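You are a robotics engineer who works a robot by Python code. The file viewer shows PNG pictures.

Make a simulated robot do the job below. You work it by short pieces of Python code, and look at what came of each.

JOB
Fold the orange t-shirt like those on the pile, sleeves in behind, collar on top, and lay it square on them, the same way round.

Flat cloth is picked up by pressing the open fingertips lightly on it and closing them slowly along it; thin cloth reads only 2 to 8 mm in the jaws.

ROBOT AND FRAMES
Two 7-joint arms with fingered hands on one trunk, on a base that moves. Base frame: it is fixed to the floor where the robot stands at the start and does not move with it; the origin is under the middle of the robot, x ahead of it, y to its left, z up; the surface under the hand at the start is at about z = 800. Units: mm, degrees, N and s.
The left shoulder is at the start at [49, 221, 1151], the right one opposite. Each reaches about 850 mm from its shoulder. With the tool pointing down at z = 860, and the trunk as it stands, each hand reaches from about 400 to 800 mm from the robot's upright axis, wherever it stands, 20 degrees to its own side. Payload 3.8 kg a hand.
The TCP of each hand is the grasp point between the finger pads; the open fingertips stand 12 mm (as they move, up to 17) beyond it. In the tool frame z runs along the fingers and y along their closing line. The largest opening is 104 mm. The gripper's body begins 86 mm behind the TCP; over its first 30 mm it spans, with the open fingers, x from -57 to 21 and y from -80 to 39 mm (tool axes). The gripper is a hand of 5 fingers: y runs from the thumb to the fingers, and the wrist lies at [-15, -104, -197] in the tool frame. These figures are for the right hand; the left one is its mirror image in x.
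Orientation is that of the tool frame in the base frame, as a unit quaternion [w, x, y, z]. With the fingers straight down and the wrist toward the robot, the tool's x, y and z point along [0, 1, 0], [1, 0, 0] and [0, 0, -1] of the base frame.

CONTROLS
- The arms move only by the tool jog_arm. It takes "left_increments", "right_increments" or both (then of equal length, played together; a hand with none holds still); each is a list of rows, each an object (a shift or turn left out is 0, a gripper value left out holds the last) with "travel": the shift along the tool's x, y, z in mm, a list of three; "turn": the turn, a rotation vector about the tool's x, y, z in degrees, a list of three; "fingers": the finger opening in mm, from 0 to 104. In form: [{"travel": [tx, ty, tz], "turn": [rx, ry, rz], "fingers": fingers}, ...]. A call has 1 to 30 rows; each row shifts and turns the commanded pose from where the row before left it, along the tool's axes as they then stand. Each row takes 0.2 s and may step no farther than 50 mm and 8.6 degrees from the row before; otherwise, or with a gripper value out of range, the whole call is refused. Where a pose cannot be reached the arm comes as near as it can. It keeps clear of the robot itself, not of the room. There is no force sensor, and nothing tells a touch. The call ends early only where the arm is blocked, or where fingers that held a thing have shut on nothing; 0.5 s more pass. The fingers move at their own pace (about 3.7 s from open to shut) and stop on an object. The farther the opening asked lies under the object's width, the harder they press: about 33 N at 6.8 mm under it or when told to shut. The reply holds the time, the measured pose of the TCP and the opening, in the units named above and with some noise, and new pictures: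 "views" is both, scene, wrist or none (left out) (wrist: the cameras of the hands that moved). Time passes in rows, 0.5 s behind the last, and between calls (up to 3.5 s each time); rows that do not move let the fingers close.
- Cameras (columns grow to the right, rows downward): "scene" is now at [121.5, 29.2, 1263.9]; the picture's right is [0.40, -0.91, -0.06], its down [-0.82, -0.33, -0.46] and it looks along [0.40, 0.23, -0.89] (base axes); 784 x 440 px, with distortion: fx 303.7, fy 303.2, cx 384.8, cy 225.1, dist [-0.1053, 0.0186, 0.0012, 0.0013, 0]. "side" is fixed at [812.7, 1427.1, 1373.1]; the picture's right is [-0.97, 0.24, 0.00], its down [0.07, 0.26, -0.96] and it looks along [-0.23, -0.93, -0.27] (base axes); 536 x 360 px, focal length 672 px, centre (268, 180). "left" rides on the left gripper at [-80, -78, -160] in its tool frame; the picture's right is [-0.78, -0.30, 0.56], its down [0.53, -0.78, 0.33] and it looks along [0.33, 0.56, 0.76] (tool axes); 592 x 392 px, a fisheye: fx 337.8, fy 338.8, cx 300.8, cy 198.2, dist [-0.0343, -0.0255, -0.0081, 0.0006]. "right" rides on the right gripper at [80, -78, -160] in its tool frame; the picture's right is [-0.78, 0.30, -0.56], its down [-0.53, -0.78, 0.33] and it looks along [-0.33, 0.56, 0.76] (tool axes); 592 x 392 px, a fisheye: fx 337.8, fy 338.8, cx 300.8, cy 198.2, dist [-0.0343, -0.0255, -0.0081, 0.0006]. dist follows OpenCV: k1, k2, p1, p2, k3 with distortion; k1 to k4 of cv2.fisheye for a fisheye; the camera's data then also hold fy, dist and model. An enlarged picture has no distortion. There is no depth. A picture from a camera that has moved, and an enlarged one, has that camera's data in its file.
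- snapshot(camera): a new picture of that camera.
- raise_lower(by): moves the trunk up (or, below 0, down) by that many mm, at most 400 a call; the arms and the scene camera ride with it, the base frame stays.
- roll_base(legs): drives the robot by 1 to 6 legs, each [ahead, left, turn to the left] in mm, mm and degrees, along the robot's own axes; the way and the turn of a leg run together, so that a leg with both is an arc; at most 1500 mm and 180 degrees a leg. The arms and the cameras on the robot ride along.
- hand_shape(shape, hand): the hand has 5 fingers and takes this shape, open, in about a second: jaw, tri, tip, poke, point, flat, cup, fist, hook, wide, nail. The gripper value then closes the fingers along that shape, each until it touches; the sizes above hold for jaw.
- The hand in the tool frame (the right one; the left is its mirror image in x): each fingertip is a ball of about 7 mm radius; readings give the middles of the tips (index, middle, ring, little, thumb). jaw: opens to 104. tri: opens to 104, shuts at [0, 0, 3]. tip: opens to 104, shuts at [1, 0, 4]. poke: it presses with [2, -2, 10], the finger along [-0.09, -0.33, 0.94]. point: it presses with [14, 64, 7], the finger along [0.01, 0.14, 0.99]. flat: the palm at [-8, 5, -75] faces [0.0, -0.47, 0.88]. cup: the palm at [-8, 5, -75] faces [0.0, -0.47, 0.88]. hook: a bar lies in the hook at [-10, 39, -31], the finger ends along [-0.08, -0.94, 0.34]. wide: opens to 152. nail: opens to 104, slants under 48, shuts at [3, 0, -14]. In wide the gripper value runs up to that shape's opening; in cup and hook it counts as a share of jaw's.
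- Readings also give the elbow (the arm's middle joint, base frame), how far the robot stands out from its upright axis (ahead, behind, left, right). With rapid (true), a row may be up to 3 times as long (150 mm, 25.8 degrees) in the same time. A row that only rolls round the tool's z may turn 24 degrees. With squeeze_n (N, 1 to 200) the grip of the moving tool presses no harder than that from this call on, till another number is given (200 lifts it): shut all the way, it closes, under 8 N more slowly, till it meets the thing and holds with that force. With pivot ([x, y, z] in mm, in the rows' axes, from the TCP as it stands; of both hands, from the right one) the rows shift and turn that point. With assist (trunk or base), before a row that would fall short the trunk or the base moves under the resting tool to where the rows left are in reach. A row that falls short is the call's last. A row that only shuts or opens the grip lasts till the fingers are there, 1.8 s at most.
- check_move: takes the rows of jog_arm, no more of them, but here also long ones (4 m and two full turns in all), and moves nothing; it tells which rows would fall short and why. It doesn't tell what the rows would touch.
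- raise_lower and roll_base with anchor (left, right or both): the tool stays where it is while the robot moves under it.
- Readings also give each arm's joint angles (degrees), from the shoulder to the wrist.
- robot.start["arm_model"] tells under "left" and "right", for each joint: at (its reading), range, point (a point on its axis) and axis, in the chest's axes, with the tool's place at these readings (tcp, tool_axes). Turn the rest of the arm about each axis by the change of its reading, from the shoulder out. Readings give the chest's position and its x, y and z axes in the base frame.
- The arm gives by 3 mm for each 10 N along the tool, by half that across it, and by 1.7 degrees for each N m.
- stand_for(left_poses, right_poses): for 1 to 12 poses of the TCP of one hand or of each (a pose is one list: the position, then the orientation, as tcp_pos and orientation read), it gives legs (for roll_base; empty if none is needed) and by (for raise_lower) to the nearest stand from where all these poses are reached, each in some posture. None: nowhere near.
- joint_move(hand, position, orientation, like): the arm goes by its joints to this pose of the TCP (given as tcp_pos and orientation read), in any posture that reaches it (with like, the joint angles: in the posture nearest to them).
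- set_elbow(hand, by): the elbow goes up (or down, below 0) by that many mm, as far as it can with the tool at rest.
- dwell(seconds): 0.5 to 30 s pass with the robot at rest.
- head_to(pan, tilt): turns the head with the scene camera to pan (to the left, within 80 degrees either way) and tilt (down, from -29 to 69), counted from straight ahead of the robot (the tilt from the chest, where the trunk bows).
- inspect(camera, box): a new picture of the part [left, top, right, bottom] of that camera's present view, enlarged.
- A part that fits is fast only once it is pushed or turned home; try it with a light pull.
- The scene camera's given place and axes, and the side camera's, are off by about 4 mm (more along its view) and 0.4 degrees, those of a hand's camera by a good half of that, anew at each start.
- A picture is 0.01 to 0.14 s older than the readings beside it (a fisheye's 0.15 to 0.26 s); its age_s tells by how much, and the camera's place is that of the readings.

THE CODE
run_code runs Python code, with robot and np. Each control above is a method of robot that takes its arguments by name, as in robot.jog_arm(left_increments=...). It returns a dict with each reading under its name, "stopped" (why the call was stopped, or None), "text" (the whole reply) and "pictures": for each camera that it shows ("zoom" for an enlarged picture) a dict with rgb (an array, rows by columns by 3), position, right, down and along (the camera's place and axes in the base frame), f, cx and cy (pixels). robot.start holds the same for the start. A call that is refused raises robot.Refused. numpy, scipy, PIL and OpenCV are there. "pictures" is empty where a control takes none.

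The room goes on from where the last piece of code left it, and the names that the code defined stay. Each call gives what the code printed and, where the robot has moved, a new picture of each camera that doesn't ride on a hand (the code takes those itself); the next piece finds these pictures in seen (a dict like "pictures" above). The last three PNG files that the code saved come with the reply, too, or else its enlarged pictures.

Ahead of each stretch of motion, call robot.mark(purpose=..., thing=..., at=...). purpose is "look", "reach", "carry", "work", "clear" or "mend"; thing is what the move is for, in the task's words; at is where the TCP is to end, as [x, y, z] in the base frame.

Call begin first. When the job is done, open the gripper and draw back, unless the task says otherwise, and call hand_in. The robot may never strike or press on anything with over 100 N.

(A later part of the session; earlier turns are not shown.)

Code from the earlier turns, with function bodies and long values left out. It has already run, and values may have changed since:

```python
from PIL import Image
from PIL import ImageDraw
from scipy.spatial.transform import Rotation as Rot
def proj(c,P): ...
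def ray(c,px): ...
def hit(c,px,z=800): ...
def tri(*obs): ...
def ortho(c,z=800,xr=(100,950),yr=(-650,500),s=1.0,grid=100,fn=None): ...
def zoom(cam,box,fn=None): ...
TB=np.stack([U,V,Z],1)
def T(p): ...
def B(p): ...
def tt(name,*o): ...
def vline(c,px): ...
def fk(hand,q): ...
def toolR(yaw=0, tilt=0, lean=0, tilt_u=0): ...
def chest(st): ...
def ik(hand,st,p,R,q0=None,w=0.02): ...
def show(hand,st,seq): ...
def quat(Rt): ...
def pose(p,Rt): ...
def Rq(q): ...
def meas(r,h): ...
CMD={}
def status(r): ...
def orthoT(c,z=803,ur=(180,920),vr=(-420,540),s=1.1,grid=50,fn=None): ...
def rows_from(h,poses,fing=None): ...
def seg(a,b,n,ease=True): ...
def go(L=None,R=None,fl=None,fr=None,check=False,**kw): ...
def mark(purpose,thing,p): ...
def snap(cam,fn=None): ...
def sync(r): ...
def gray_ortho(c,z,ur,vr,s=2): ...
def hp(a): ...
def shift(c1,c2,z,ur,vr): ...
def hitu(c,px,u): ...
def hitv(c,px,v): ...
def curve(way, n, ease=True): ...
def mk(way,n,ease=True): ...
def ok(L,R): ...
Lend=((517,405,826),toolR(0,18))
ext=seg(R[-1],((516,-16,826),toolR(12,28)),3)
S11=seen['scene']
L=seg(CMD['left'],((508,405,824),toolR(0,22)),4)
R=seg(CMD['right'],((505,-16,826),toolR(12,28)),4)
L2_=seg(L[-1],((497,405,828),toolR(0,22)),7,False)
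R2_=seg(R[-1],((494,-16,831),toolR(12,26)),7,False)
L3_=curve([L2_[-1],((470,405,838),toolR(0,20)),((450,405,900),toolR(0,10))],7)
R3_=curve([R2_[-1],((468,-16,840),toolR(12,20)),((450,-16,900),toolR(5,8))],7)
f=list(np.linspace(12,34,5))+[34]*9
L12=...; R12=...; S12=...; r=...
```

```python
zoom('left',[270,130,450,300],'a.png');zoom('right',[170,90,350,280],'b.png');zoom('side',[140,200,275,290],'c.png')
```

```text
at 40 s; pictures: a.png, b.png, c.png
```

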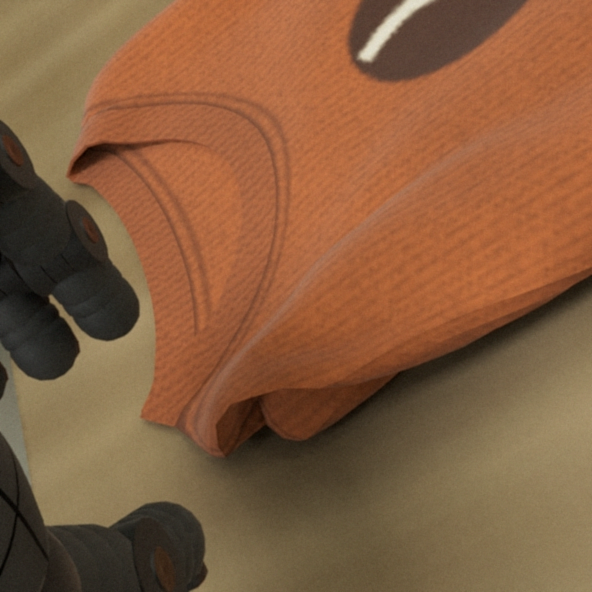

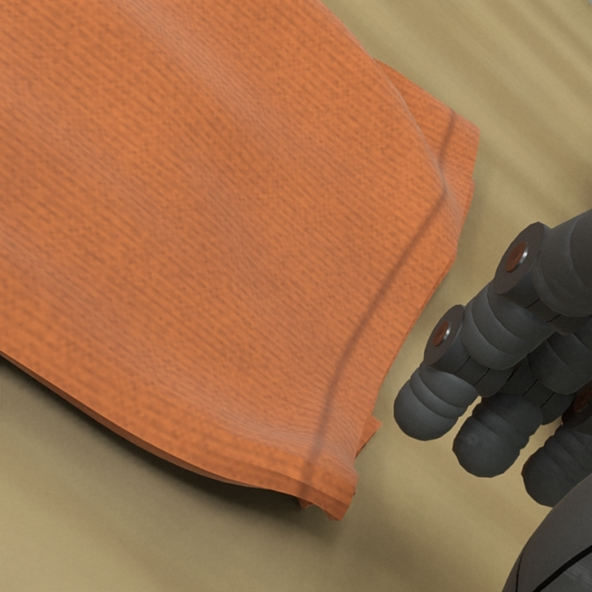

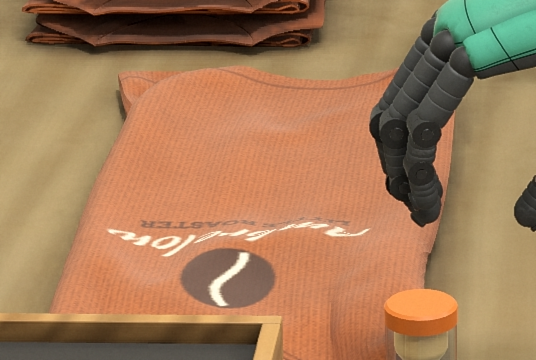

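```python
zoom('scene',[255,105,395,205],'a.png');zoom('scene',[390,105,530,205],'b.png')
def shiftz(c1,c2,ur,vr,zs): 
    for z in zs: print(z,shift(c1,c2,z,ur,vr))
shiftz(L12,R12,(500,680),(190,300),(805,812,820,828))
shiftz(L12,S12,(500,680),(190,370),(805,812,820,828))
```

```text
805 (-6.0, 19.0, 0.17)
812 (10.5, 20.0, 0.39)
820 (10.5, 11.5, 0.36)
828 (10.5, 2.0, 0.32)
805 (0.5, 13.5, 0.88)
812 (0.5, 11.0, 0.89)
820 (0.5, 7.5, 0.87)
828 (0.5, 4.5, 0.83)
at 40 s; pictures: a.png, b.png
```

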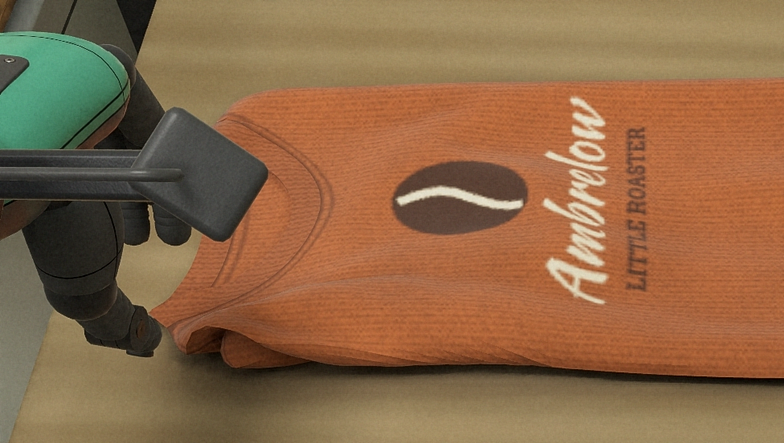

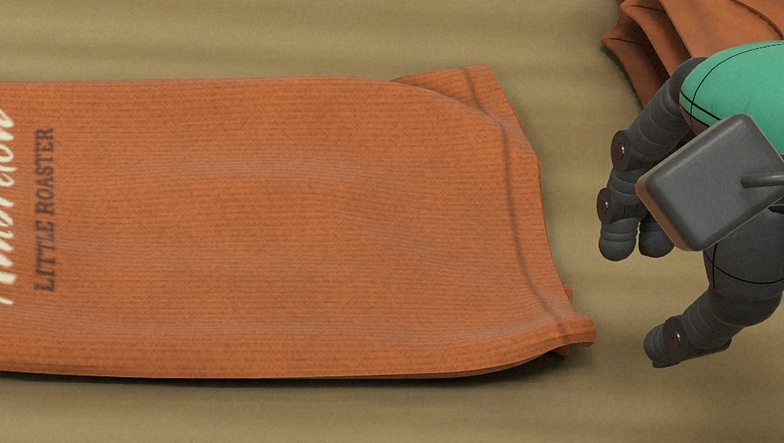

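```python
import re
def q1(h,p,Rt):
    t=robot.check_move(**{h+'_increments':rows_from(h,[(np.array(p,float),Rt)])})['text'].split('\n')[0]
    if 'every' in t: return 0
    m=re.search(r'in reach with the trunk moved by (-?[\d.]+)',t)
    return float(m.group(1)) if m else None
for z in (830,950):
    print(z,[(u,q1('left',(u,420,z),toolR())) for u in range(720,860,10)])
```

```text
830 [(720, 0), (730, 0), (740, -100.0), (750, -150.0), (760, -150.0), (770, -200.0), (780, -100.0), (790, -150.0), (800, -150.0), (810, -200.0), (820, -200.0), (830, None), (840, None), (850, None)]
950 [(720, 0), (730, 0), (740, 0), (750, -50.0), (760, -50.0), (770, -100.0), (780, -150.0), (790, None), (800, None), (810, None), (820, None), (830, None), (840, None), (850, None)]
at 40 s; pictures: scene, side
```

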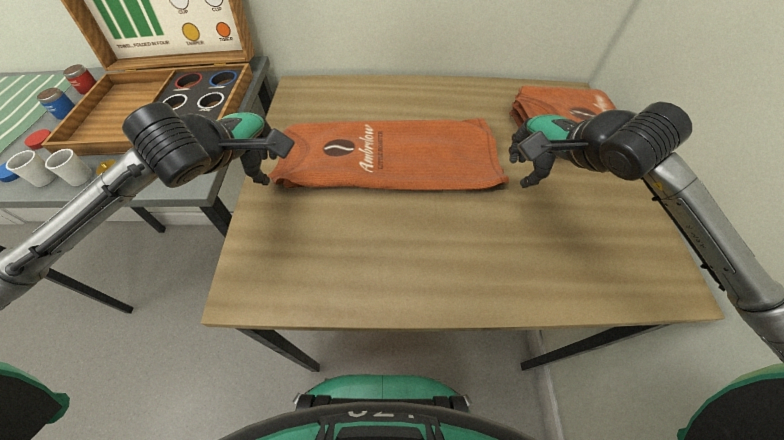

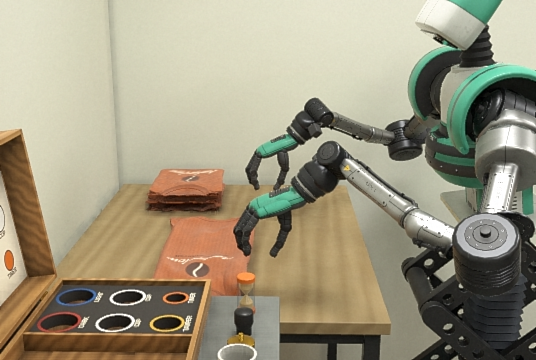

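```python
def ST(u,v,h,d): return (u,v,h,1156+d*1.02,10-0.38*d,7.8-0.06*d)
QL=r['left_joint angles'];QR=r['right_joint angles']
def reachm(hand,st,p,R):
    c,C=chest(st); sh=c+C@np.array([39.6,221.1 if hand=='left' else -221.1,0])
    w=np.array(p)+R@np.array([15 if hand=='left' else -15,-104,-197.]); return np.linalg.norm(w-sh)
print('dist shoulder-wrist (max 620): Lstart Lend Rstart Rend')
for d in (-120,-200):
 for (u,v,h) in [(0,0,-20),(0,0,-30),(0,0,-40),(0,60,-30),(0,60,-40),(0,-30,-30)]:
    st=ST(u,v,h,d); out=[]
    for yl,tl in ((-90,0),(-70,0),(-70,15),(-55,10)):
        out.append('L%d/%d: %.0f %.0f'%(yl,tl,reachm('left',st,(738,-95,1085),toolR(yl,tl+10)),reachm('left',st,(738,-312,890),toolR(yl,tl))))
    for yr,tr in ((-70,0),(-55,0),(-55,15)):
        out.append('R%d/%d: %.0f %.0f'%(yr,tr,reachm('right',st,(594,-95,1085),toolR(yr,tr+10)),reachm('right',st,(594,-312,890),toolR(yr,tr))))
    print(d,(u,v,h),' | '.join(out))
```

```text
dist shoulder-wrist (max 620): Lstart Lend Rstart Rend
-120 (0, 0, -20) L-90/0: 649 706 | L-70/0: 607 676 | L-70/15: 571 636 | L-55/10: 550 628 | R-70/0: 632 536 | R-55/0: 599 513 | R-55/15: 580 485
-120 (0, 0, -30) L-90/0: 618 666 | L-70/0: 576 636 | L-70/15: 541 596 | L-55/10: 518 588 | R-70/0: 666 577 | R-55/0: 633 555 | R-55/15: 613 527
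-120 (0, 0, -40) L-90/0: 593 629 | L-70/0: 550 598 | L-70/15: 517 559 | L-55/10: 493 549 | R-70/0: 698 618 | R-55/0: 665 596 | R-55/15: 644 567
-120 (0, 60, -30) L-90/0: 631 699 | L-70/0: 590 671 | L-70/15: 552 629 | L-55/10: 533 624 | R-70/0: 645 579 | R-55/0: 612 558 | R-55/15: 588 525
-120 (0, 60, -40) L-90/0: 603 661 | L-70/0: 561 632 | L-70/15: 524 590 | L-55/10: 504 584 | R-70/0: 678 620 | R-55/0: 646 599 | R-55/15: 621 567
-120 (0, -30, -30) L-90/0: 614 650 | L-70/0: 571 620 | L-70/15: 538 581 | L-55/10: 514 571 | R-70/0: 679 579 | R-55/0: 646 556 | R-55/15: 628 530
-200 (0, 0, -20) L-90/0: 659 691 | L-70/0: 620 662 | L-70/15: 580 617 | L-55/10: 563 612 | R-70/0: 651 526 | R-55/0: 621 504 | R-55/15: 598 472
-200 (0, 0, -30) L-90/0: 631 650 | L-70/0: 592 621 | L-70/15: 554 577 | L-55/10: 535 571 | R-70/0: 687 569 | R-55/0: 655 547 | R-55/15: 632 515
-200 (0, 0, -40) L-90/0: 611 615 | L-70/0: 571 585 | L-70/15: 535 541 | L-55/10: 515 534 | R-70/0: 720 611 | R-55/0: 688 589 | R-55/15: 665 557
-200 (0, 60, -30) L-90/0: 643 684 | L-70/0: 604 656 | L-70/15: 563 610 | L-55/10: 547 607 | R-70/0: 664 568 | R-55/0: 634 548 | R-55/15: 607 512
-200 (0, 60, -40) L-90/0: 618 646 | L-70/0: 580 618 | L-70/15: 540 572 | L-55/10: 523 568 | R-70/0: 699 611 | R-55/0: 668 591 | R-55/15: 641 555
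-200 (0, -30, -30) L-90/0: 628 635 | L-70/0: 588 606 | L-70/15: 552 562 | L-55/10: 531 555 | R-70/0: 699 571 | R-55/0: 668 548 | R-55/15: 647 519
at 40 s; pictures: none, as the robot has not moved
```

```python
CUR=(-28.1,214.2,-0.1)
def rel(st,p,R):
    # pose as it would stand relative to the robot, expressed at the present stance
    Rz=Rot.from_euler('z',CUR[2]-st[2],degrees=True).as_matrix()
    return Rz@(np.array(p,float)-[st[0],st[1],0])+[CUR[0],CUR[1],0],Rz@R
def chk(st,Ls,Rs,n=8):
    L=[];R=[];a=CMD['left'];b=CMD['right']
    for l,r_ in zip(Ls,Rs):
        l=rel(st,*l);r_=rel(st,*r_); L+=seg(a,l,n,False);R+=seg(b,r_,n,False);a,b=l,r_
    return robot.check_move(left_increments=rows_from('left',L),right_increments=rows_from('right',R))['text'].split('\nleft fingertips')[0][:330]
for st in [(-20,260,-15),(-20,330,-25),(-20,340,-35)]:
  for yl,yr,ln in [(-80,-60,0),(-80,-60,7),(-90,-60,7),(-70,-70,7),(-85,-70,7)]:
    Ls=[((650,208,880),toolR(yl,0,-ln)),((650,208,816),toolR(yl,0,-ln))]
    Rs=[((505,208,880),toolR(yr,0,ln)),((505,208,816),toolR(yr,0,ln))]
    print(st,yl,yr,ln,chk(st,Ls,Rs))
print((toolR(-90,0,7)@np.array([0,0,-197.])).round(0))
```

```text
(-20, 260, -15) -80 -60 0 every row is in reach
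(-20, 260, -15) -80 -60 7 every row is in reach
(-20, 260, -15) -90 -60 7 left hand would fall short: row 8, 9, 10, 11, 12, 13, 14, 15, 16 (row 8: the arm is stretched; short by 4.0 mm and 1.0 degrees; the last pose is in reach with the trunk moved by -150.0 mm; with assist the robot looks for a place from which the rows are in reach)
(-20, 260, -15) -70 -70 7 every row is in reach
(-20, 260, -15) -85 -70 7 left hand would fall short: row 12, 13, 14, 15, 16 (row 12: the arm is stretched; short by 7.0 mm and 0.0 degrees; the last pose is in reach with the trunk moved by -100.0 mm; with assist the robot looks for a place from which the rows are in reach)
(-20, 330, -25) -80 -60 0 every row is in reach
(-20, 330, -25) -80 -60 7 every row is in reach
(-20, 330, -25) -90 -60 7 every row is in reach
(-20, 330, -25) -70 -70 7 every row is in reach
(-20, 330, -25) -85 -70 7 every row is in reach
(-20, 340, -35) -80 -60 0 every row is in reach
(-20, 340, -35) -80 -60 7 every row is in reach
(-20, 340, -35) -90 -60 7 every row is in reach
(-20, 340, -35) -70 -70 7 every row is in reach
(-20, 340, -35) -85 -70 7 every row is in reach
[-24.  -0. 196.]
at 40 s; pictures: scene, side
```

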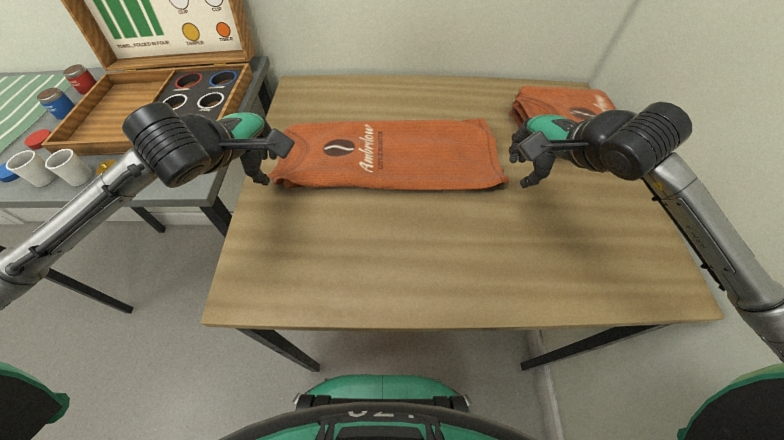

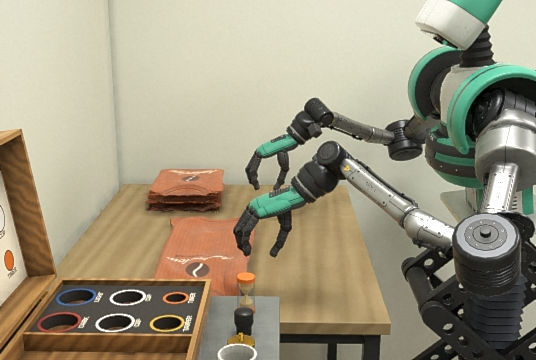

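```python
st=(-20,330,-25)
for sep in (145,110,80,50):
    print(sep,chk(st,[((505+sep,208,880),toolR(-70))],[((505,208,880),toolR(-70))],12)[:200])
def spheres(h,p,R):
    s=1 if h=='right' else -1; out=[]
    def cap(a,b,r,n=5,nm=''):
        for t in np.linspace(0,1,n): q=np.array(a,float)*(1-t)+np.array(b,float)*t; q[0]*=s; out.append((np.array(p)+R@q,r,nm))
    cap((85,-87,-173),(85,-87,-173),30,1,'cam'); cap((85,-87,-173),(10,-100,-190),12,5,'mount')
    cap((-15,-104,-197),(-15,-135,-228),50,2,'wrist'); cap((-15,-75,-165),(-17,10,-90),41,5,'hand'); cap((5,-60,-110),(0,-30,0),18,5,'thumb'); cap((6,30,-70),(6,35,0),12,4,'index')
    return out
def hh(l,r_):
    A_=spheres('left',*l);B_=spheres('right',*r_)
    return min((round(np.linalg.norm(a[0]-b[0])-a[1]-b[1]),a[2],b[2]) for a in A_ for b in B_)
for yl,tl,yr,tr,ln in [(-80,0,-60,0,0),(-80,0,-60,0,7),(-90,0,-60,0,7),(-90,0,-70,0,7),(-70,0,-70,0,7),(-80,0,-70,0,7),(-75,20,-42,25,7),(-65,15,-65,5,7),(-65,15,-65,5,0),(-60,15,-60,10,7),(-65,20,-55,10,7),(-65,20,-55,10,12)]:
    print((yl,tl,yr,tr,ln),hh(((650,208,816),toolR(yl,tl,-ln)),((505,208,816),toolR(yr,tr,ln))))
for st in [ST(-20,290,-20,0),ST(-20,330,-25,0),ST(-20,340,-35,0)]:
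    print(st[:3])
    q,e,el,wr=ik('left',st,(650,208,816),toolR(-85,0,-7),QL);print(' L',round(e,1),q.round(0),el.round(0))
    q,e,el,wr=ik('right',st,(505,208,816),toolR(-65,0,7),QR);print(' R',round(e,1),q.round(0),el.round(0))
```

```text
145 every row is in reach
110 every row is in reach
80 every row is in reach
50 every row is in reach
(-80, 0, -60, 0, 0) (-10, 'cam', 'cam')
(-80, 0, -60, 0, 7) (5, 'cam', 'cam')
(-90, 0, -60, 0, 7) (13, 'cam', 'cam')
(-90, 0, -70, 0, 7) (-5, 'cam', 'cam')
(-70, 0, -70, 0, 7) (-9, 'cam', 'cam')
(-80, 0, -70, 0, 7) (-12, 'cam', 'cam')
(-75, 20, -42, 25, 7) (64, 'cam', 'cam')
(-65, 15, -65, 5, 7) (-21, 'cam', 'cam')
(-65, 15, -65, 5, 0) (-17, 'wrist', 'cam')
(-60, 15, -60, 10, 7) (0, 'cam', 'cam')
(-65, 20, -55, 10, 7) (-4, 'cam', 'cam')
(-65, 20, -55, 10, 12) (14, 'cam', 'cam')
(-20, 290, -20)
 L 0.1 [ 72.   9. -21.  26.  59. -78. -66.] [ 370.  421. 1047.]
 R 0.0 [  66.   -7.  -77.   70. -162.  104.  -66.] [ 205.   42. 1006.]
(-20, 330, -25)
 L 0.1 [ 68.  13. -22.  34.  61. -78. -60.] [ 379.  448. 1031.]
 R 0.0 [  67.   -7.  -77.   69. -162.  100.  -70.] [ 184.   63. 1008.]
(-20, 340, -35)
 L 0.0 [ 55.  29. -21.  54.  68. -79. -51.] [395. 481. 995.]
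 R 0.0 [  68.  -19.  -80.   58. -162.   94.  -75.] [ 155.   98. 1022.]
at 40 s; pictures: scene, side
```

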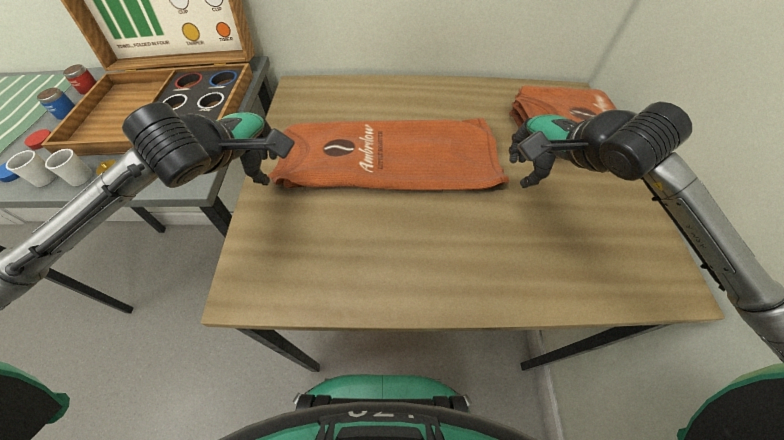

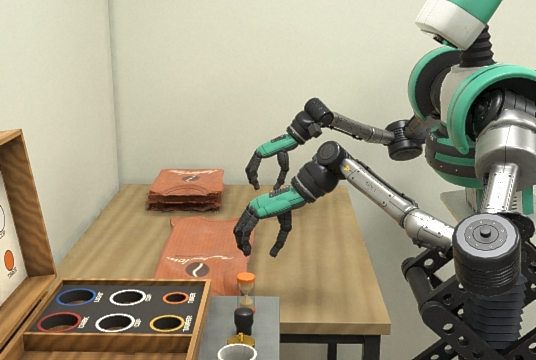

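```python
def overlay(c,pts,fn,rad=None):
    I=Image.fromarray(c['rgb']);d=ImageDraw.Draw(I)
    for p,r_,nm in pts:
        P=B(p);uv=proj(c,P);dep=(P-c['position'])@c['along'];rr=r_*c['f']/dep
        d.ellipse([uv[0]-rr,uv[1]-rr,uv[0]+rr,uv[1]+rr],outline=(255,255,0))
    I.save(fn)
zl=zoom('scene',[110,80,310,200]);zs=zoom('side',[220,90,380,270])
sp=spheres('left',*CMD['left'])+[(CMD['left'][0]+CMD['left'][1]@np.array([-80,-78,-160.]),2,'c')]
overlay(zl,sp,'a.png');overlay(zs,sp+spheres('right',*CMD['right']),'b.png')
zoom('side',[380,150,536,360],'c.png')
```

```text
at 40 s; pictures: a.png, b.png, c.png
```

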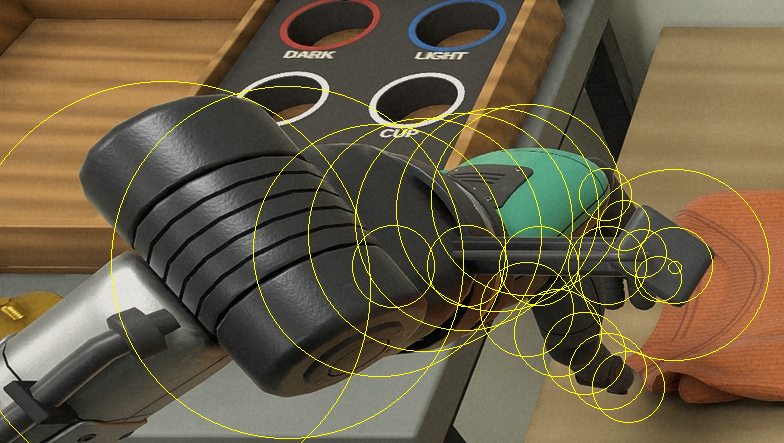

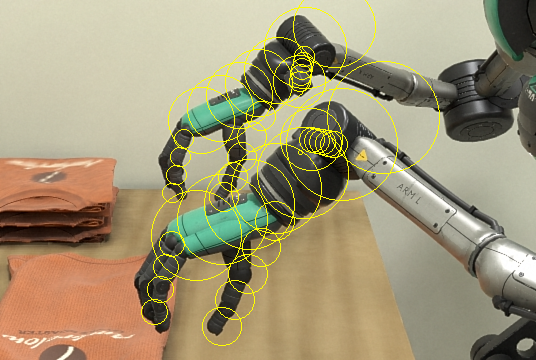

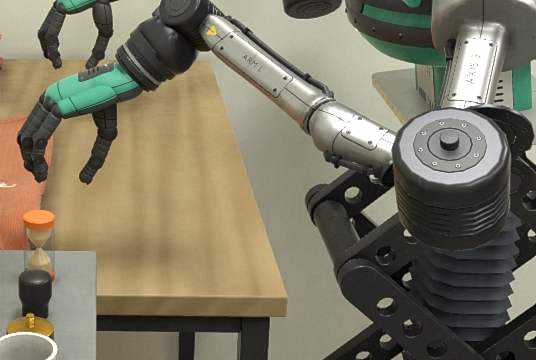

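```python
zc=zoom('side',[380,150,536,360])
for v in (60,90,120): print('platform corner',hitv(zc,(372,78),v))
for v in (104,): print('scissor R',hitv(zc,(306,200),v),'L',hitv(zc,(337,282),324))
def spheres(h,p,R):
    s=1 if h=='right' else -1; out=[]
    def cap(a,b,r,n=5,nm=''):
        for t in np.linspace(0,1,n): q=np.array(a,float)*(1-t)+np.array(b,float)*t; q[0]*=s; out.append((np.array(p)+R@q,r,nm))
    cap((82,-82,-166),(82,-82,-166),20,1,'cam'); cap((82,-82,-166),(10,-72,-165),9,6,'mount')
    cap((-15,-104,-197),(-15,-104,-197),55,1,'wrist'); cap((-15,-72,-165),(-17,10,-90),41,5,'hand'); cap((5,-60,-110),(0,-30,0),18,5,'thumb'); cap((6,30,-70),(6,35,0),12,4,'index')
    cap((-42,25,-70),(-43,30,-12),12,4,'little'); cap((-27,35,-70),(-27,30,0),12,4,'ring')
    return out
import itertools
UF,UN=746,586
res=[]
for (u,v,h,d) in itertools.product((-15,),(30,60,90,120),(-30,-35,-40,-45,-50),(-100,-150,-200)):
    st=ST(u,v,h,d); best=None
    for yl,tl,yr,tr in itertools.product((-80,-70,-60),(10,20),(-70,-60,-50),(5,15)):
        l=((UF,-312,890),toolR(yl,tl,-5)); r_=((UN,-312,890),toolR(yr,tr,8))
        a=reachm('left',st,*l);b=reachm('right',st,*r_)
        if max(a,b)>603: continue
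        c,C=chest(st); sh=c+C@np.array([39.6,-221.1,0]); w=np.array(r_[0])+r_[1]@np.array([-15,-104,-197.])
        x=(294**2-329**2+b*b)/(2*b); off=np.sqrt(294**2-x*x); ev=(sh+(w-sh)*x/b)[1]-off
        cl=hh(l,r_)[0]
        if cl<15: continue
        cost=(yl+90)+(yr+90)+1.5*(tl+tr)+max(0,-290-ev)*2
        if best is None or cost<best[0]: best=(round(cost),(u,v,h,d),(yl,tl,yr,tr),round(a),round(b),'worst elbow v',round(ev),'clear',cl,'Rstart',round(reachm('right',st,(UN,-100,1065),toolR(yr+15,tr+15,8))))
    if best: res.append(best)
for x in sorted(res)[:14]: print(x)
```

```text
platform corner [ 35.5  60.  904.5]
platform corner [ 42.9  90.  913.7]
platform corner [ 50.4 120.  922.9]
scissor R [125.1 104.  740.7] L [125.2 324.  728.2]
(78, (-15, 30, -45, -150), (-70, 10, -70, 15), 592, 595, 'worst elbow v', -285, 'clear', 33, 'Rstart', 617)
(78, (-15, 60, -45, -200), (-70, 10, -70, 15), 598, 590, 'worst elbow v', -285, 'clear', 33, 'Rstart', 619)
(80, (-15, 30, -50, -150), (-80, 10, -60, 15), 598, 594, 'worst elbow v', -291, 'clear', 56, 'Rstart', 605)
(82, (-15, 30, -45, -100), (-60, 10, -60, 5), 588, 601, 'worst elbow v', -288, 'clear', 29, 'Rstart', 601)
(82, (-15, 90, -45, -200), (-60, 10, -60, 5), 598, 594, 'worst elbow v', -283, 'clear', 29, 'Rstart', 607)
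(83, (-15, 60, -45, -150), (-60, 10, -60, 5), 590, 595, 'worst elbow v', -290, 'clear', 29, 'Rstart', 601)
(86, (-15, 60, -50, -200), (-70, 10, -50, 5), 583, 601, 'worst elbow v', -292, 'clear', 44, 'Rstart', 614)
(88, (-15, 60, -50, -150), (-70, 10, -60, 15), 592, 595, 'worst elbow v', -273, 'clear', 51, 'Rstart', 596)
(88, (-15, 90, -50, -200), (-70, 10, -60, 15), 599, 593, 'worst elbow v', -269, 'clear', 51, 'Rstart', 601)
(88, (-15, 90, -45, -150), (-70, 20, -60, 5), 598, 599, 'worst elbow v', -268, 'clear', 20, 'Rstart', 594)
(97, (-15, 30, -45, -200), (-70, 10, -70, 15), 584, 590, 'worst elbow v', -300, 'clear', 33, 'Rstart', 630)
(98, (-15, 90, -50, -150), (-60, 10, -60, 15), 590, 598, 'worst elbow v', -253, 'clear', 55, 'Rstart', 589)
(98, (-15, 120, -50, -200), (-60, 10, -60, 15), 598, 596, 'worst elbow v', -247, 'clear', 55, 'Rstart', 594)
(98, (-15, 120, -45, -200), (-60, 20, -60, 5), 585, 598, 'worst elbow v', -260, 'clear', 15, 'Rstart', 601)
at 40 s; pictures: 243_zoom.png
```

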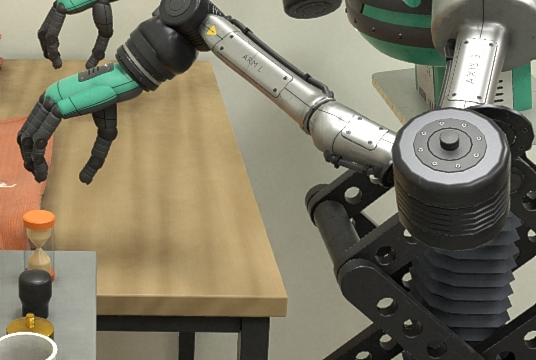

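```python
stP=(-15,325,-28)
RL=toolR(-88,1.3,-5);RR=toolR(-66,1.3,5)
print('clear',hh(((660,208,816),RL),((505,208,816),RR)))
Ls=[((660,208,860),RL),((660,208,812),RL),((690,205,1085),toolR(-75,20,-5))]
Rs=[((505,208,860),RR),((505,208,812),RR),((535,205,1085),toolR(-38,25,5))]
print(chk(stP,Ls,Rs,9))
st=ST(*stP,0)
for l,r_ in zip(Ls,Rs):
    q,e,el,wr=ik('left',st,*l,QL);print(' L',round(e,1),q.round(0),el.round(0),round(reachm('left',st,*l)))
    q,e,el,wr=ik('right',st,*r_,QR);print(' R',round(e,1),q.round(0),el.round(0),round(reachm('right',st,*r_)),hh(l,r_))
def leg(frm,to):
    th=to[2]-frm[2]; d=np.array(to[:2],float)-frm[:2]
    a=np.radians(-(frm[2]+th/2)); Rm=np.array([[np.cos(a),-np.sin(a)],[np.sin(a),np.cos(a)]])
    d=Rm@d/np.sinc(np.radians(th/2)/np.pi); return [float(d[0]),float(d[1]),float(th)]
print(leg(CUR,stP))
```

```text
clear (22, 'cam', 'cam')
every row is in reach
 L 0.0 [ 65.  21. -23.  47.  66. -83. -57.] [ 395.  464. 1024.] 593
 R 0.0 [  70.  -13.  -75.   67. -162.  106.  -74.] [ 189.   73. 1027.] 549 (22, 'cam', 'cam')
 L 0.1 [ 63.  19. -22.  41.  64. -78. -62.] [ 389.  455. 1015.] 602
 R 0.0 [  67.  -13.  -80.   63. -162.  100.  -71.] [ 183.   78. 1015.] 560 (22, 'cam', 'cam')
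 L 0.0 [ 74.  27. -15.  60.  72. -83. -37.] [ 415.  488. 1072.] 566
 R 0.0 [  91.   -6.  -73.   87. -162.  103.  -97.] [ 205.   22. 1127.] 491 (93, 'cam', 'cam')
[-14.3318290958213, 111.76657437612982, -27.9]
at 40 s; pictures: scene, side
```

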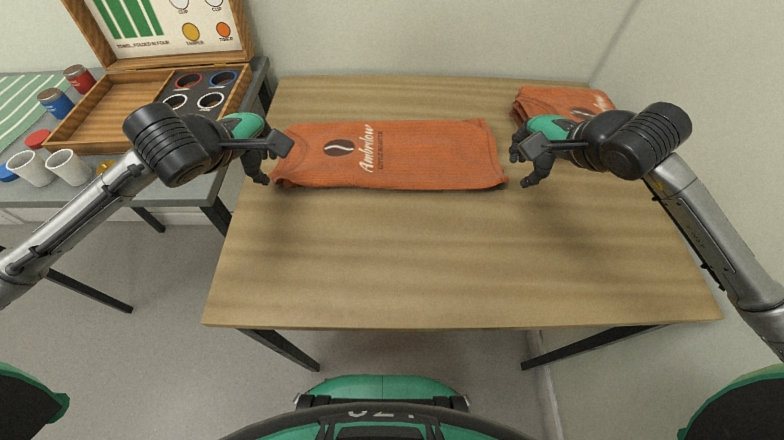

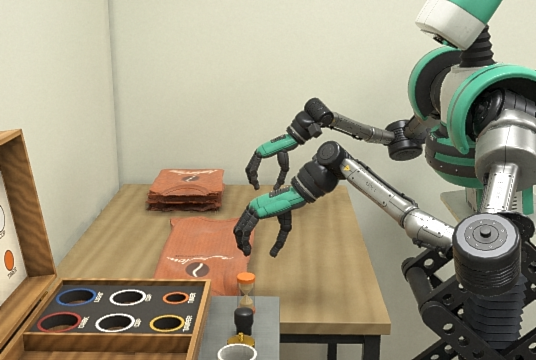

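```python
zb=zoom('scene',[220,300,580,440],'a.png')
print('leg foot',T(hit(S12,(318,371),0)),'right foot',T(hit(S12,(523,368),0)))
for z in (100,200,300): print(z,[(T(hit(S12,px,z))[:2]-CUR[:2]).round(0) for px in [(385,374),(327,378),(311,387),(301,396)]])
for stP in [(-15,200,-14),(-15,200,-18),(-15,200,-22),(-5,195,-16)]:
  for yl,yr in [(-88,-66),(-80,-58),(-75,-55)]:
    RL=toolR(yl,1.3,-5);RR=toolR(yr,1.3,5)
    Ls=[((660,208,860),RL),((660,208,812),RL)]
    Rs=[((505,208,860),RR),((505,208,812),RR)]
    st=ST(*stP,0)
    print(stP,yl,yr,round(reachm('left',st,*Ls[1])),round(reachm('right',st,*Rs[1])),hh(Ls[1],Rs[1])[0],chk(stP,Ls,Rs,10)[:170])
```

```text
leg foot [232.2 475.4   0. ] right foot [ 234.4 -328.1    0. ]
100 [array([242.,   1.]), array([227., 206.]), array([197., 261.]), array([167., 293.])]
200 [array([233.,   1.]), array([219., 189.]), array([191., 238.]), array([164., 268.])]
300 [array([223.,   1.]), array([211., 171.]), array([185., 216.]), array([161., 243.])]
(-15, 200, -14) -88 -66 625 573 22 left hand would fall short: row 18 (row 18: the arm is stretched; short by 5.0 mm and 0.0 degrees; the last pose is in reach with the trunk moved by -100.0 mm; with assis
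(-15, 200, -14) -80 -58 610 558 32 every row is in reach
(-15, 200, -14) -75 -55 600 553 36 every row is in reach
(-15, 200, -18) -88 -66 611 585 22 every row is in reach
(-15, 200, -18) -80 -58 596 570 32 every row is in reach
(-15, 200, -18) -75 -55 586 565 36 every row is in reach
(-15, 200, -22) -88 -66 597 597 22 right hand would fall short: row 10, 14, 20 (row 10: joint 2 at its end (1 is at the shoulder); short by 12.0 mm and 1.0 degrees; no clear posture reaches the last pose f
(-15, 200, -22) -80 -58 582 582 32 right hand would fall short: row 17, 20 (row 17: joint 2 at its end (1 is at the shoulder); short by 4.0 mm and 0.0 degrees; the last pose is in reach with the trunk move
(-15, 200, -22) -75 -55 572 576 36 every row is in reach
(-5, 195, -16) -88 -66 608 574 22 every row is in reach
(-5, 195, -16) -80 -58 593 559 32 every row is in reach
(-5, 195, -16) -75 -55 583 554 36 every row is in reach
at 40 s; pictures: scene, side, a.png
```

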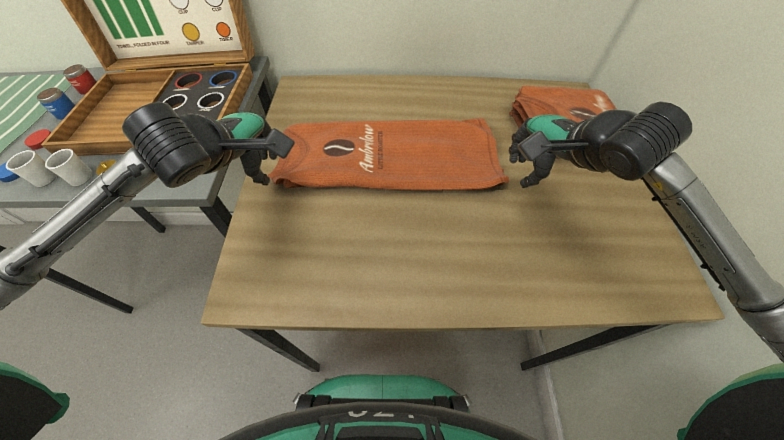

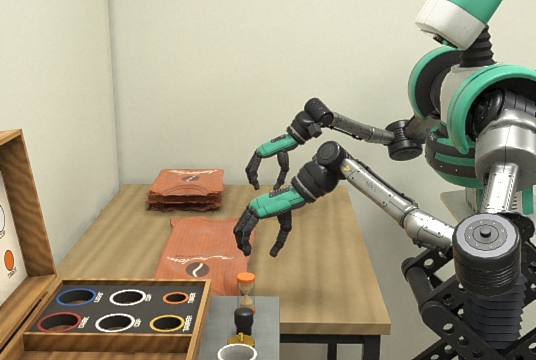

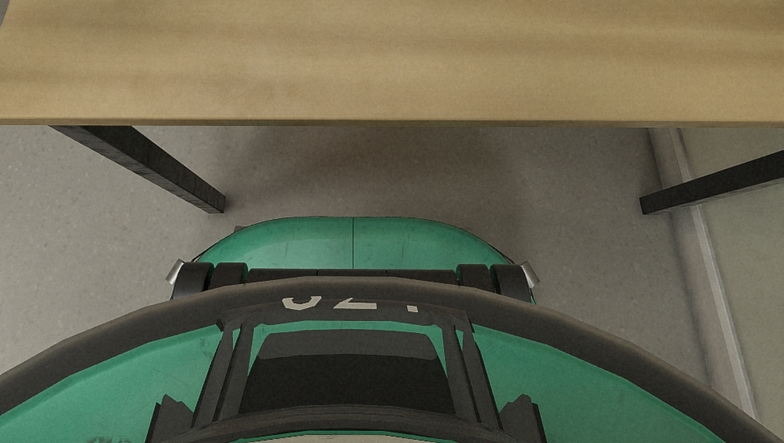

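```python
stP=(-12,190,-17)
mark('reach','orange t-shirt',(505,208,862))
r=robot.roll_base(legs=[leg(CUR,stP)]); sync(r); status(r)
def cur(r):
    x=r['robot x, y, heading']; p=TB.T@np.array([x[0],x[1],0]); return (p[0],p[1],x[2]+15)
CUR=cur(r); S13=r['pictures']['scene']
orthoT(S13,812,(420,800),(-120,520),1.6,50,'a.png')
RL=toolR(-82,1.3,-5);RR=toolR(-62,1.3,5)
L=seg(CMD['left'],((660,208,862),RL),13);R=seg(CMD['right'],((505,208,862),RR),13)
print([hh(a,b)[0] for a,b in zip(L,R)])
print(ok(L+seg(L[-1],((660,208,811),RL),3),R+seg(R[-1],((505,208,811),RR),3)))
```

```text
t 41.7 stopped None
left [500.6 232.5 899.8] dev [0. 0. 0.] 0.0deg grip 33.8 elbow [254.6 582.9 998. ] q [31.1, 55.9, -34.0, 132.8, 24.2, -78.4, 54.6]
right [ 376.6 -170.4  901.9] dev [0. 0. 0.] 0.0deg grip 34.0 elbow [ -43.4 -266.4  972. ] q [16.9, 51.5, -13.3, 130.8, -147.4, 75.8, -144.8]
base [-12.5 191.7] -17.3 chest [  -5.6  189.3 1157. ] 7.8
[211, 191, 168, 143, 117, 91, 66, 43, 25, 14, 13, 18, 26]
every row is in reach
at 42 s; pictures: scene, side, a.png
```

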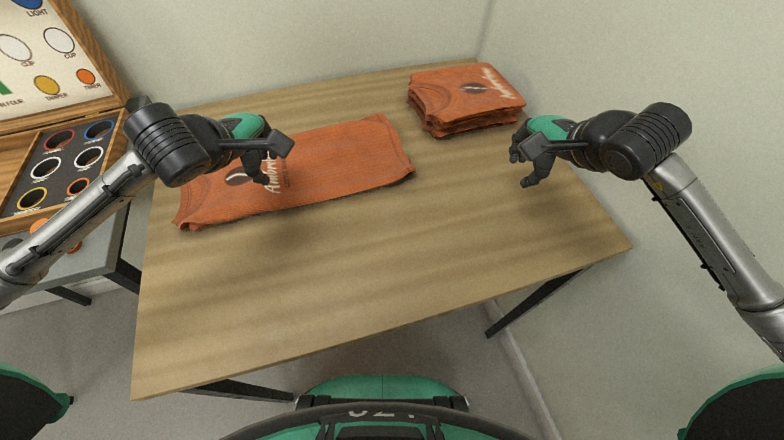

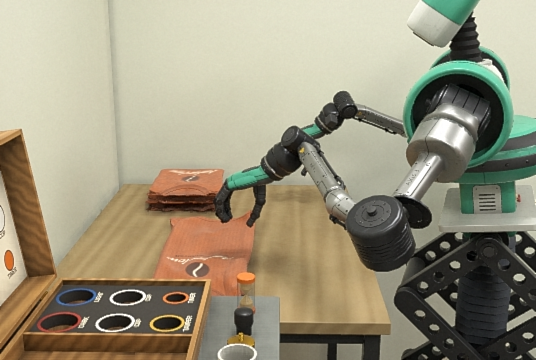

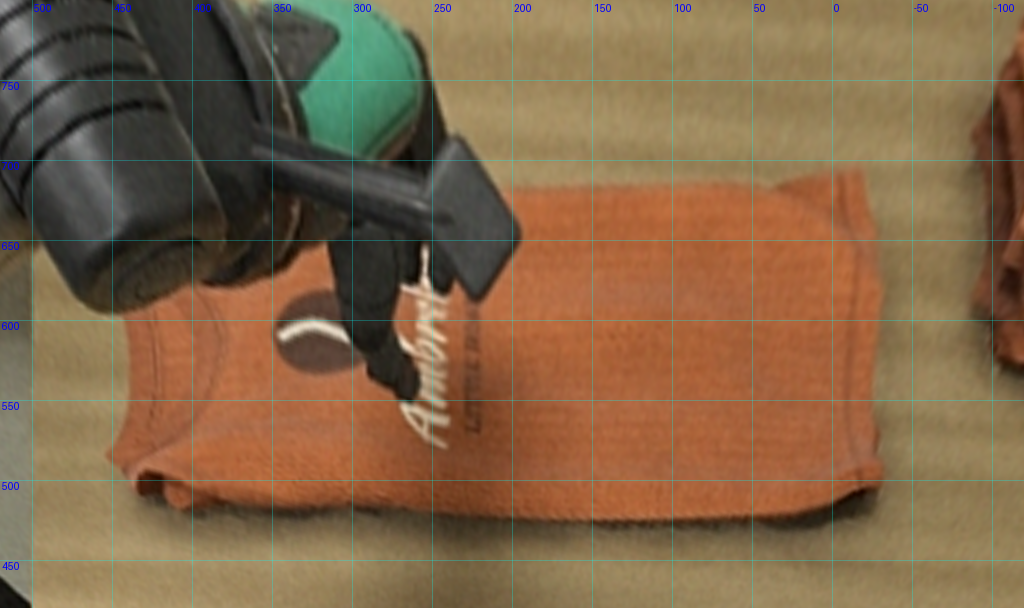

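```python
L=seg(CMD['left'],((660,206,858),RL),11);L+=[L[-1]]*3
R=curve([CMD['right'],((470,120,885),toolR(-45,3,5)),((505,206,858),RR)],14)
cl=[hh(a,b)[0] for a,b in zip(L,R)];print(cl)
o=ok(L+seg(L[-1],((660,206,811),RL),3),R+seg(R[-1],((505,206,811),RR),3));print(o)
if min(cl)>=20 and 'every' in o:
    mark('reach','orange t-shirt',(505,206,858))
    r=go(L,R,58,58); print([l for l in r['text'].split('\n') if 'reach' in l]);print(r['left_fingertips'],r['right_fingertips'])
    L14=snap('left','a.png');R14=snap('right','b.png');zoom('scene',[170,40,400,240],'c.png')
```

```text
[214, 200, 184, 167, 150, 134, 119, 105, 94, 85, 71, 48, 33, 26]
every row is in reach
t 45.0 stopped None
left [660.  205.8 857.6] dev [ 0.  -0.2 -0.4] 0.3deg grip 57.2 elbow [ 367.4  429.8 1043.8] q [69.3, 28.0, -42.1, 47.2, 84.1, -78.4, -58.8]
right [504.8 206.  858.4] dev [-0.2 -0.   0.4] 0.3deg grip 57.1 elbow [ 248.9    9.6 1083.2] q [83.0, -19.6, -91.8, 59.3, -137.9, 103.4, -56.5]
base [-12.5 191.6] -17.3 chest [  -5.4  188.6 1156.8] 7.8
[]
[[-6.1, 36.4, 4.5], [10.5, 36.3, 3.6], [27.3, 36.5, -0.2], [42.4, 39.4, -11.9], [0.3, -36.4, 3.5]] [[6.2, 35.4, 4.2], [-10.6, 36.1, 3.9], [-27.2, 36.3, 1.3], [-43.5, 39.2, -11.7], [0.5, -36.9, 3.0]]
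at 45 s; pictures: scene, side, a.png, b.png, c.png
```

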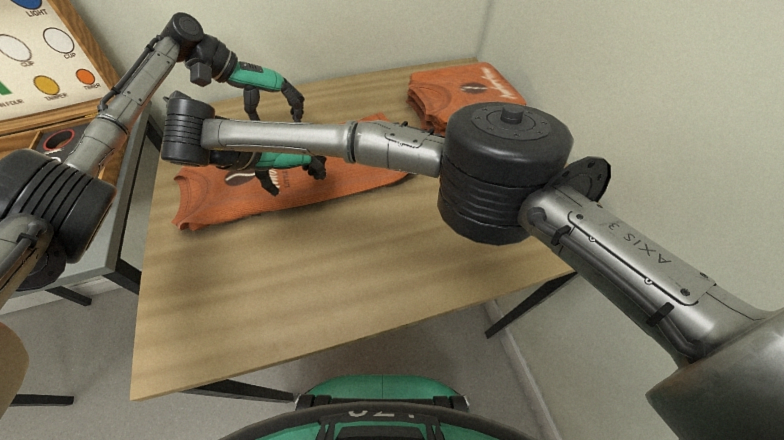

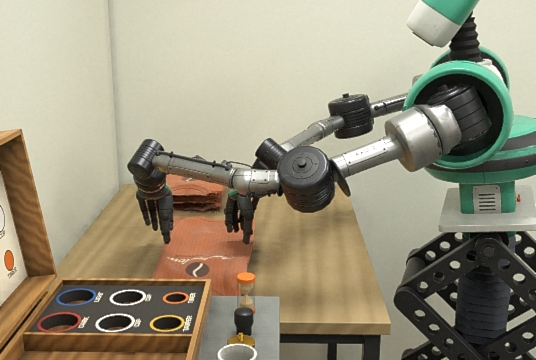

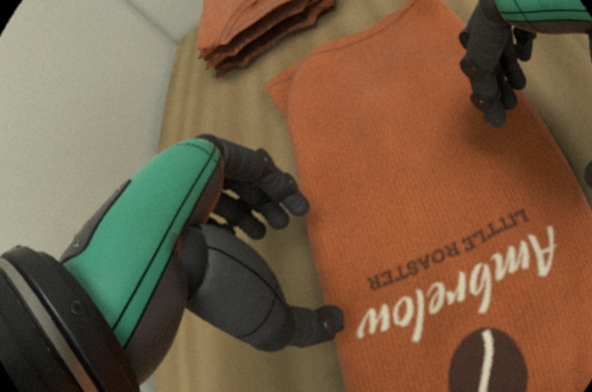

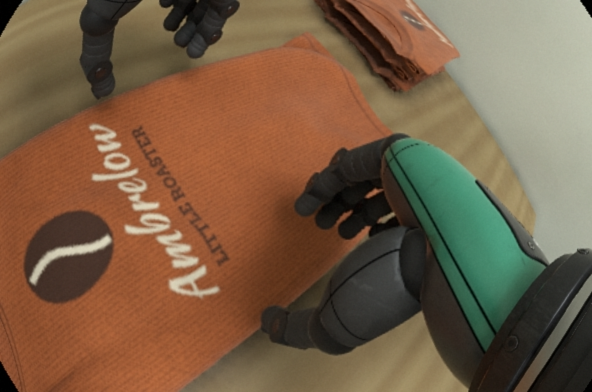

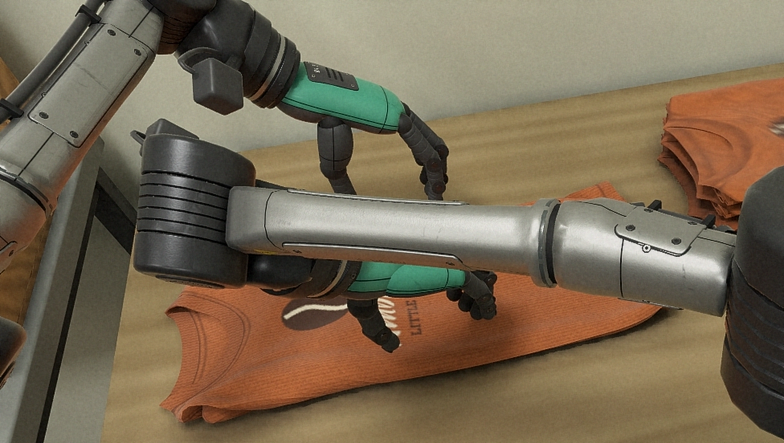

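```python
def landing(c,h,fn,z=812,ur=(440,720),vr=(100,380),s=2.5):
    I=orthoT(c,z,ur,vr,s,25);d=ImageDraw.Draw(I)
    for hh_ in ('left','right'):
        p,R_=meas(r,hh_)
        for t in r[hh_+'_fingertips']:
            q=p+R_@np.array(t);x=(vr[1]-q[1])*s;y=(ur[1]-q[0])*s
            d.ellipse([x-7*s,y-7*s,x+7*s,y+7*s],outline=(255,255,0) if hh_==h else (120,120,255))
    I.save(fn)
landing(L14,'left','a.png');landing(R14,'right','b.png')
```

```text
at 45 s; pictures: a.png, b.png
```

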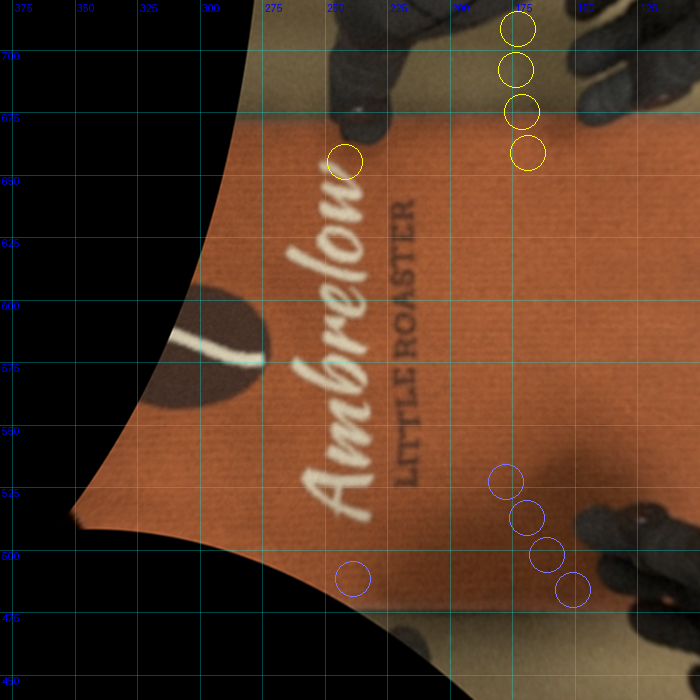

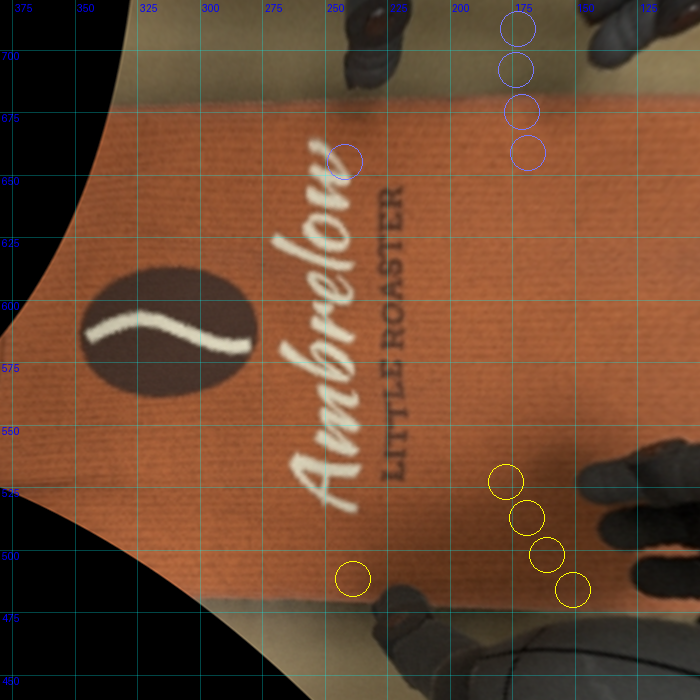

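```python
RL=toolR(-86,1.5,-6);RR=toolR(-62,1.5,6)
PL=np.array([646,199,814.]);PR=np.array([507,204,817.])
L=curve([CMD['left'],((647,200,838),RL),(PL.copy(),RL)],6);R=curve([CMD['right'],((507,204,838),RR),(PR.copy(),RR)],6)
print([hh(a,b)[0] for a,b in zip(L,R)],ok(L,R))
if 'every' in ok(L,R):
    mark('reach','orange t-shirt',PR)
    r=go(L,R);print(r['left_fingertips'],r['right_fingertips'])
    snap('left','a.png');snap('right','b.png');zoom('side',[130,170,290,290],'c.png')
```

```text
[23, 21, 21, 21, 21, 21] every row is in reach
t 47.3 stopped None
left [645.9 198.6 814.7] dev [-0.1 -0.4  0.7] 0.2deg grip 57.8 elbow [ 363.4  417.4 1030.1] q [66.8, 25.2, -42.0, 42.6, 84.7, -77.7, -65.5]
right [507.7 203.9 817.9] dev [ 0.7 -0.1  0.9] 0.2deg grip 57.1 elbow [ 243.5   14.5 1067. ] q [79.6, -20.2, -95.5, 56.1, -139.8, 98.5, -54.8]
base [-12.5 191.5] -17.3 chest [  -5.6  188.3 1156.7] 7.8
[[-6.1, 36.4, 4.5], [10.5, 36.3, 3.6], [27.3, 36.5, -0.2], [42.4, 39.4, -11.9], [0.3, -36.4, 3.5]] [[6.2, 35.4, 4.2], [-10.6, 36.1, 3.9], [-27.2, 36.3, 1.3], [-43.5, 39.2, -11.7], [0.5, -36.9, 3.0]]
at 47 s; pictures: scene, side, a.png, b.png, c.png
```

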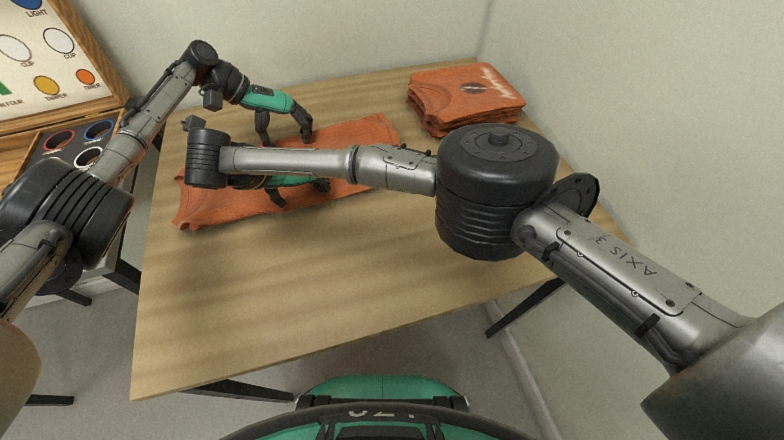

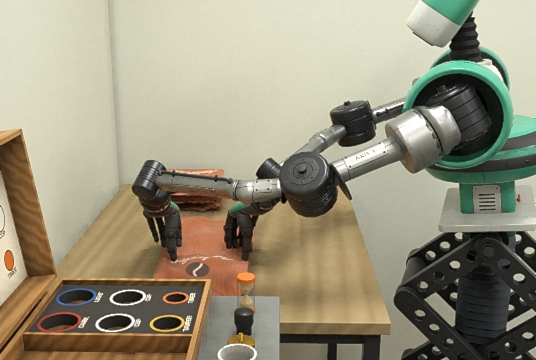

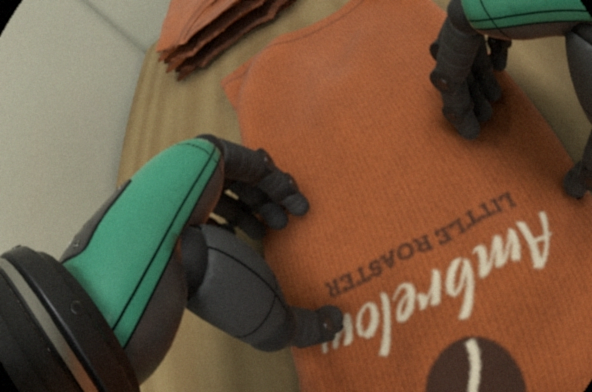

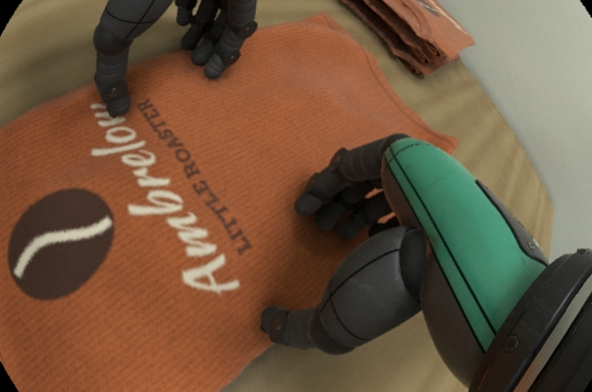

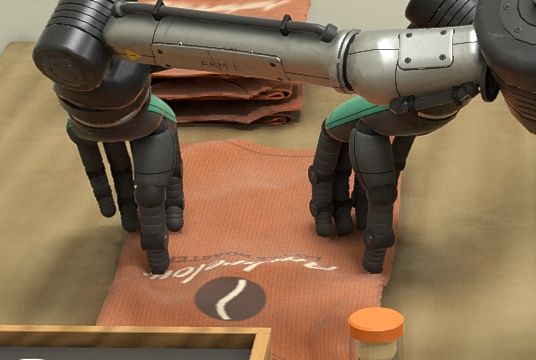

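```python
PL[2]=811.3;PR[2]=814.0
mark('reach','orange t-shirt',PR)
r=go([(PL.copy(),RL)],[(PR.copy(),RR)])
```

```text
t 48.0 stopped None
left [646.1 198.7 813.8] dev [ 0.1 -0.3  2.5] 0.2deg grip 57.6 elbow [ 363.1  415.  1031. ] q [66.9, 24.9, -42.0, 42.0, 84.7, -77.6, -65.9]
right [507.7 203.7 816.9] dev [ 0.7 -0.3  2.9] 0.3deg grip 57.1 elbow [ 243.4   15.5 1066.1] q [79.4, -20.4, -95.8, 55.8, -140.0, 98.3, -54.7]
base [-12.5 191.5] -17.3 chest [  -6.5  188.3 1157. ] 7.7
at 48 s; pictures: scene, side
```

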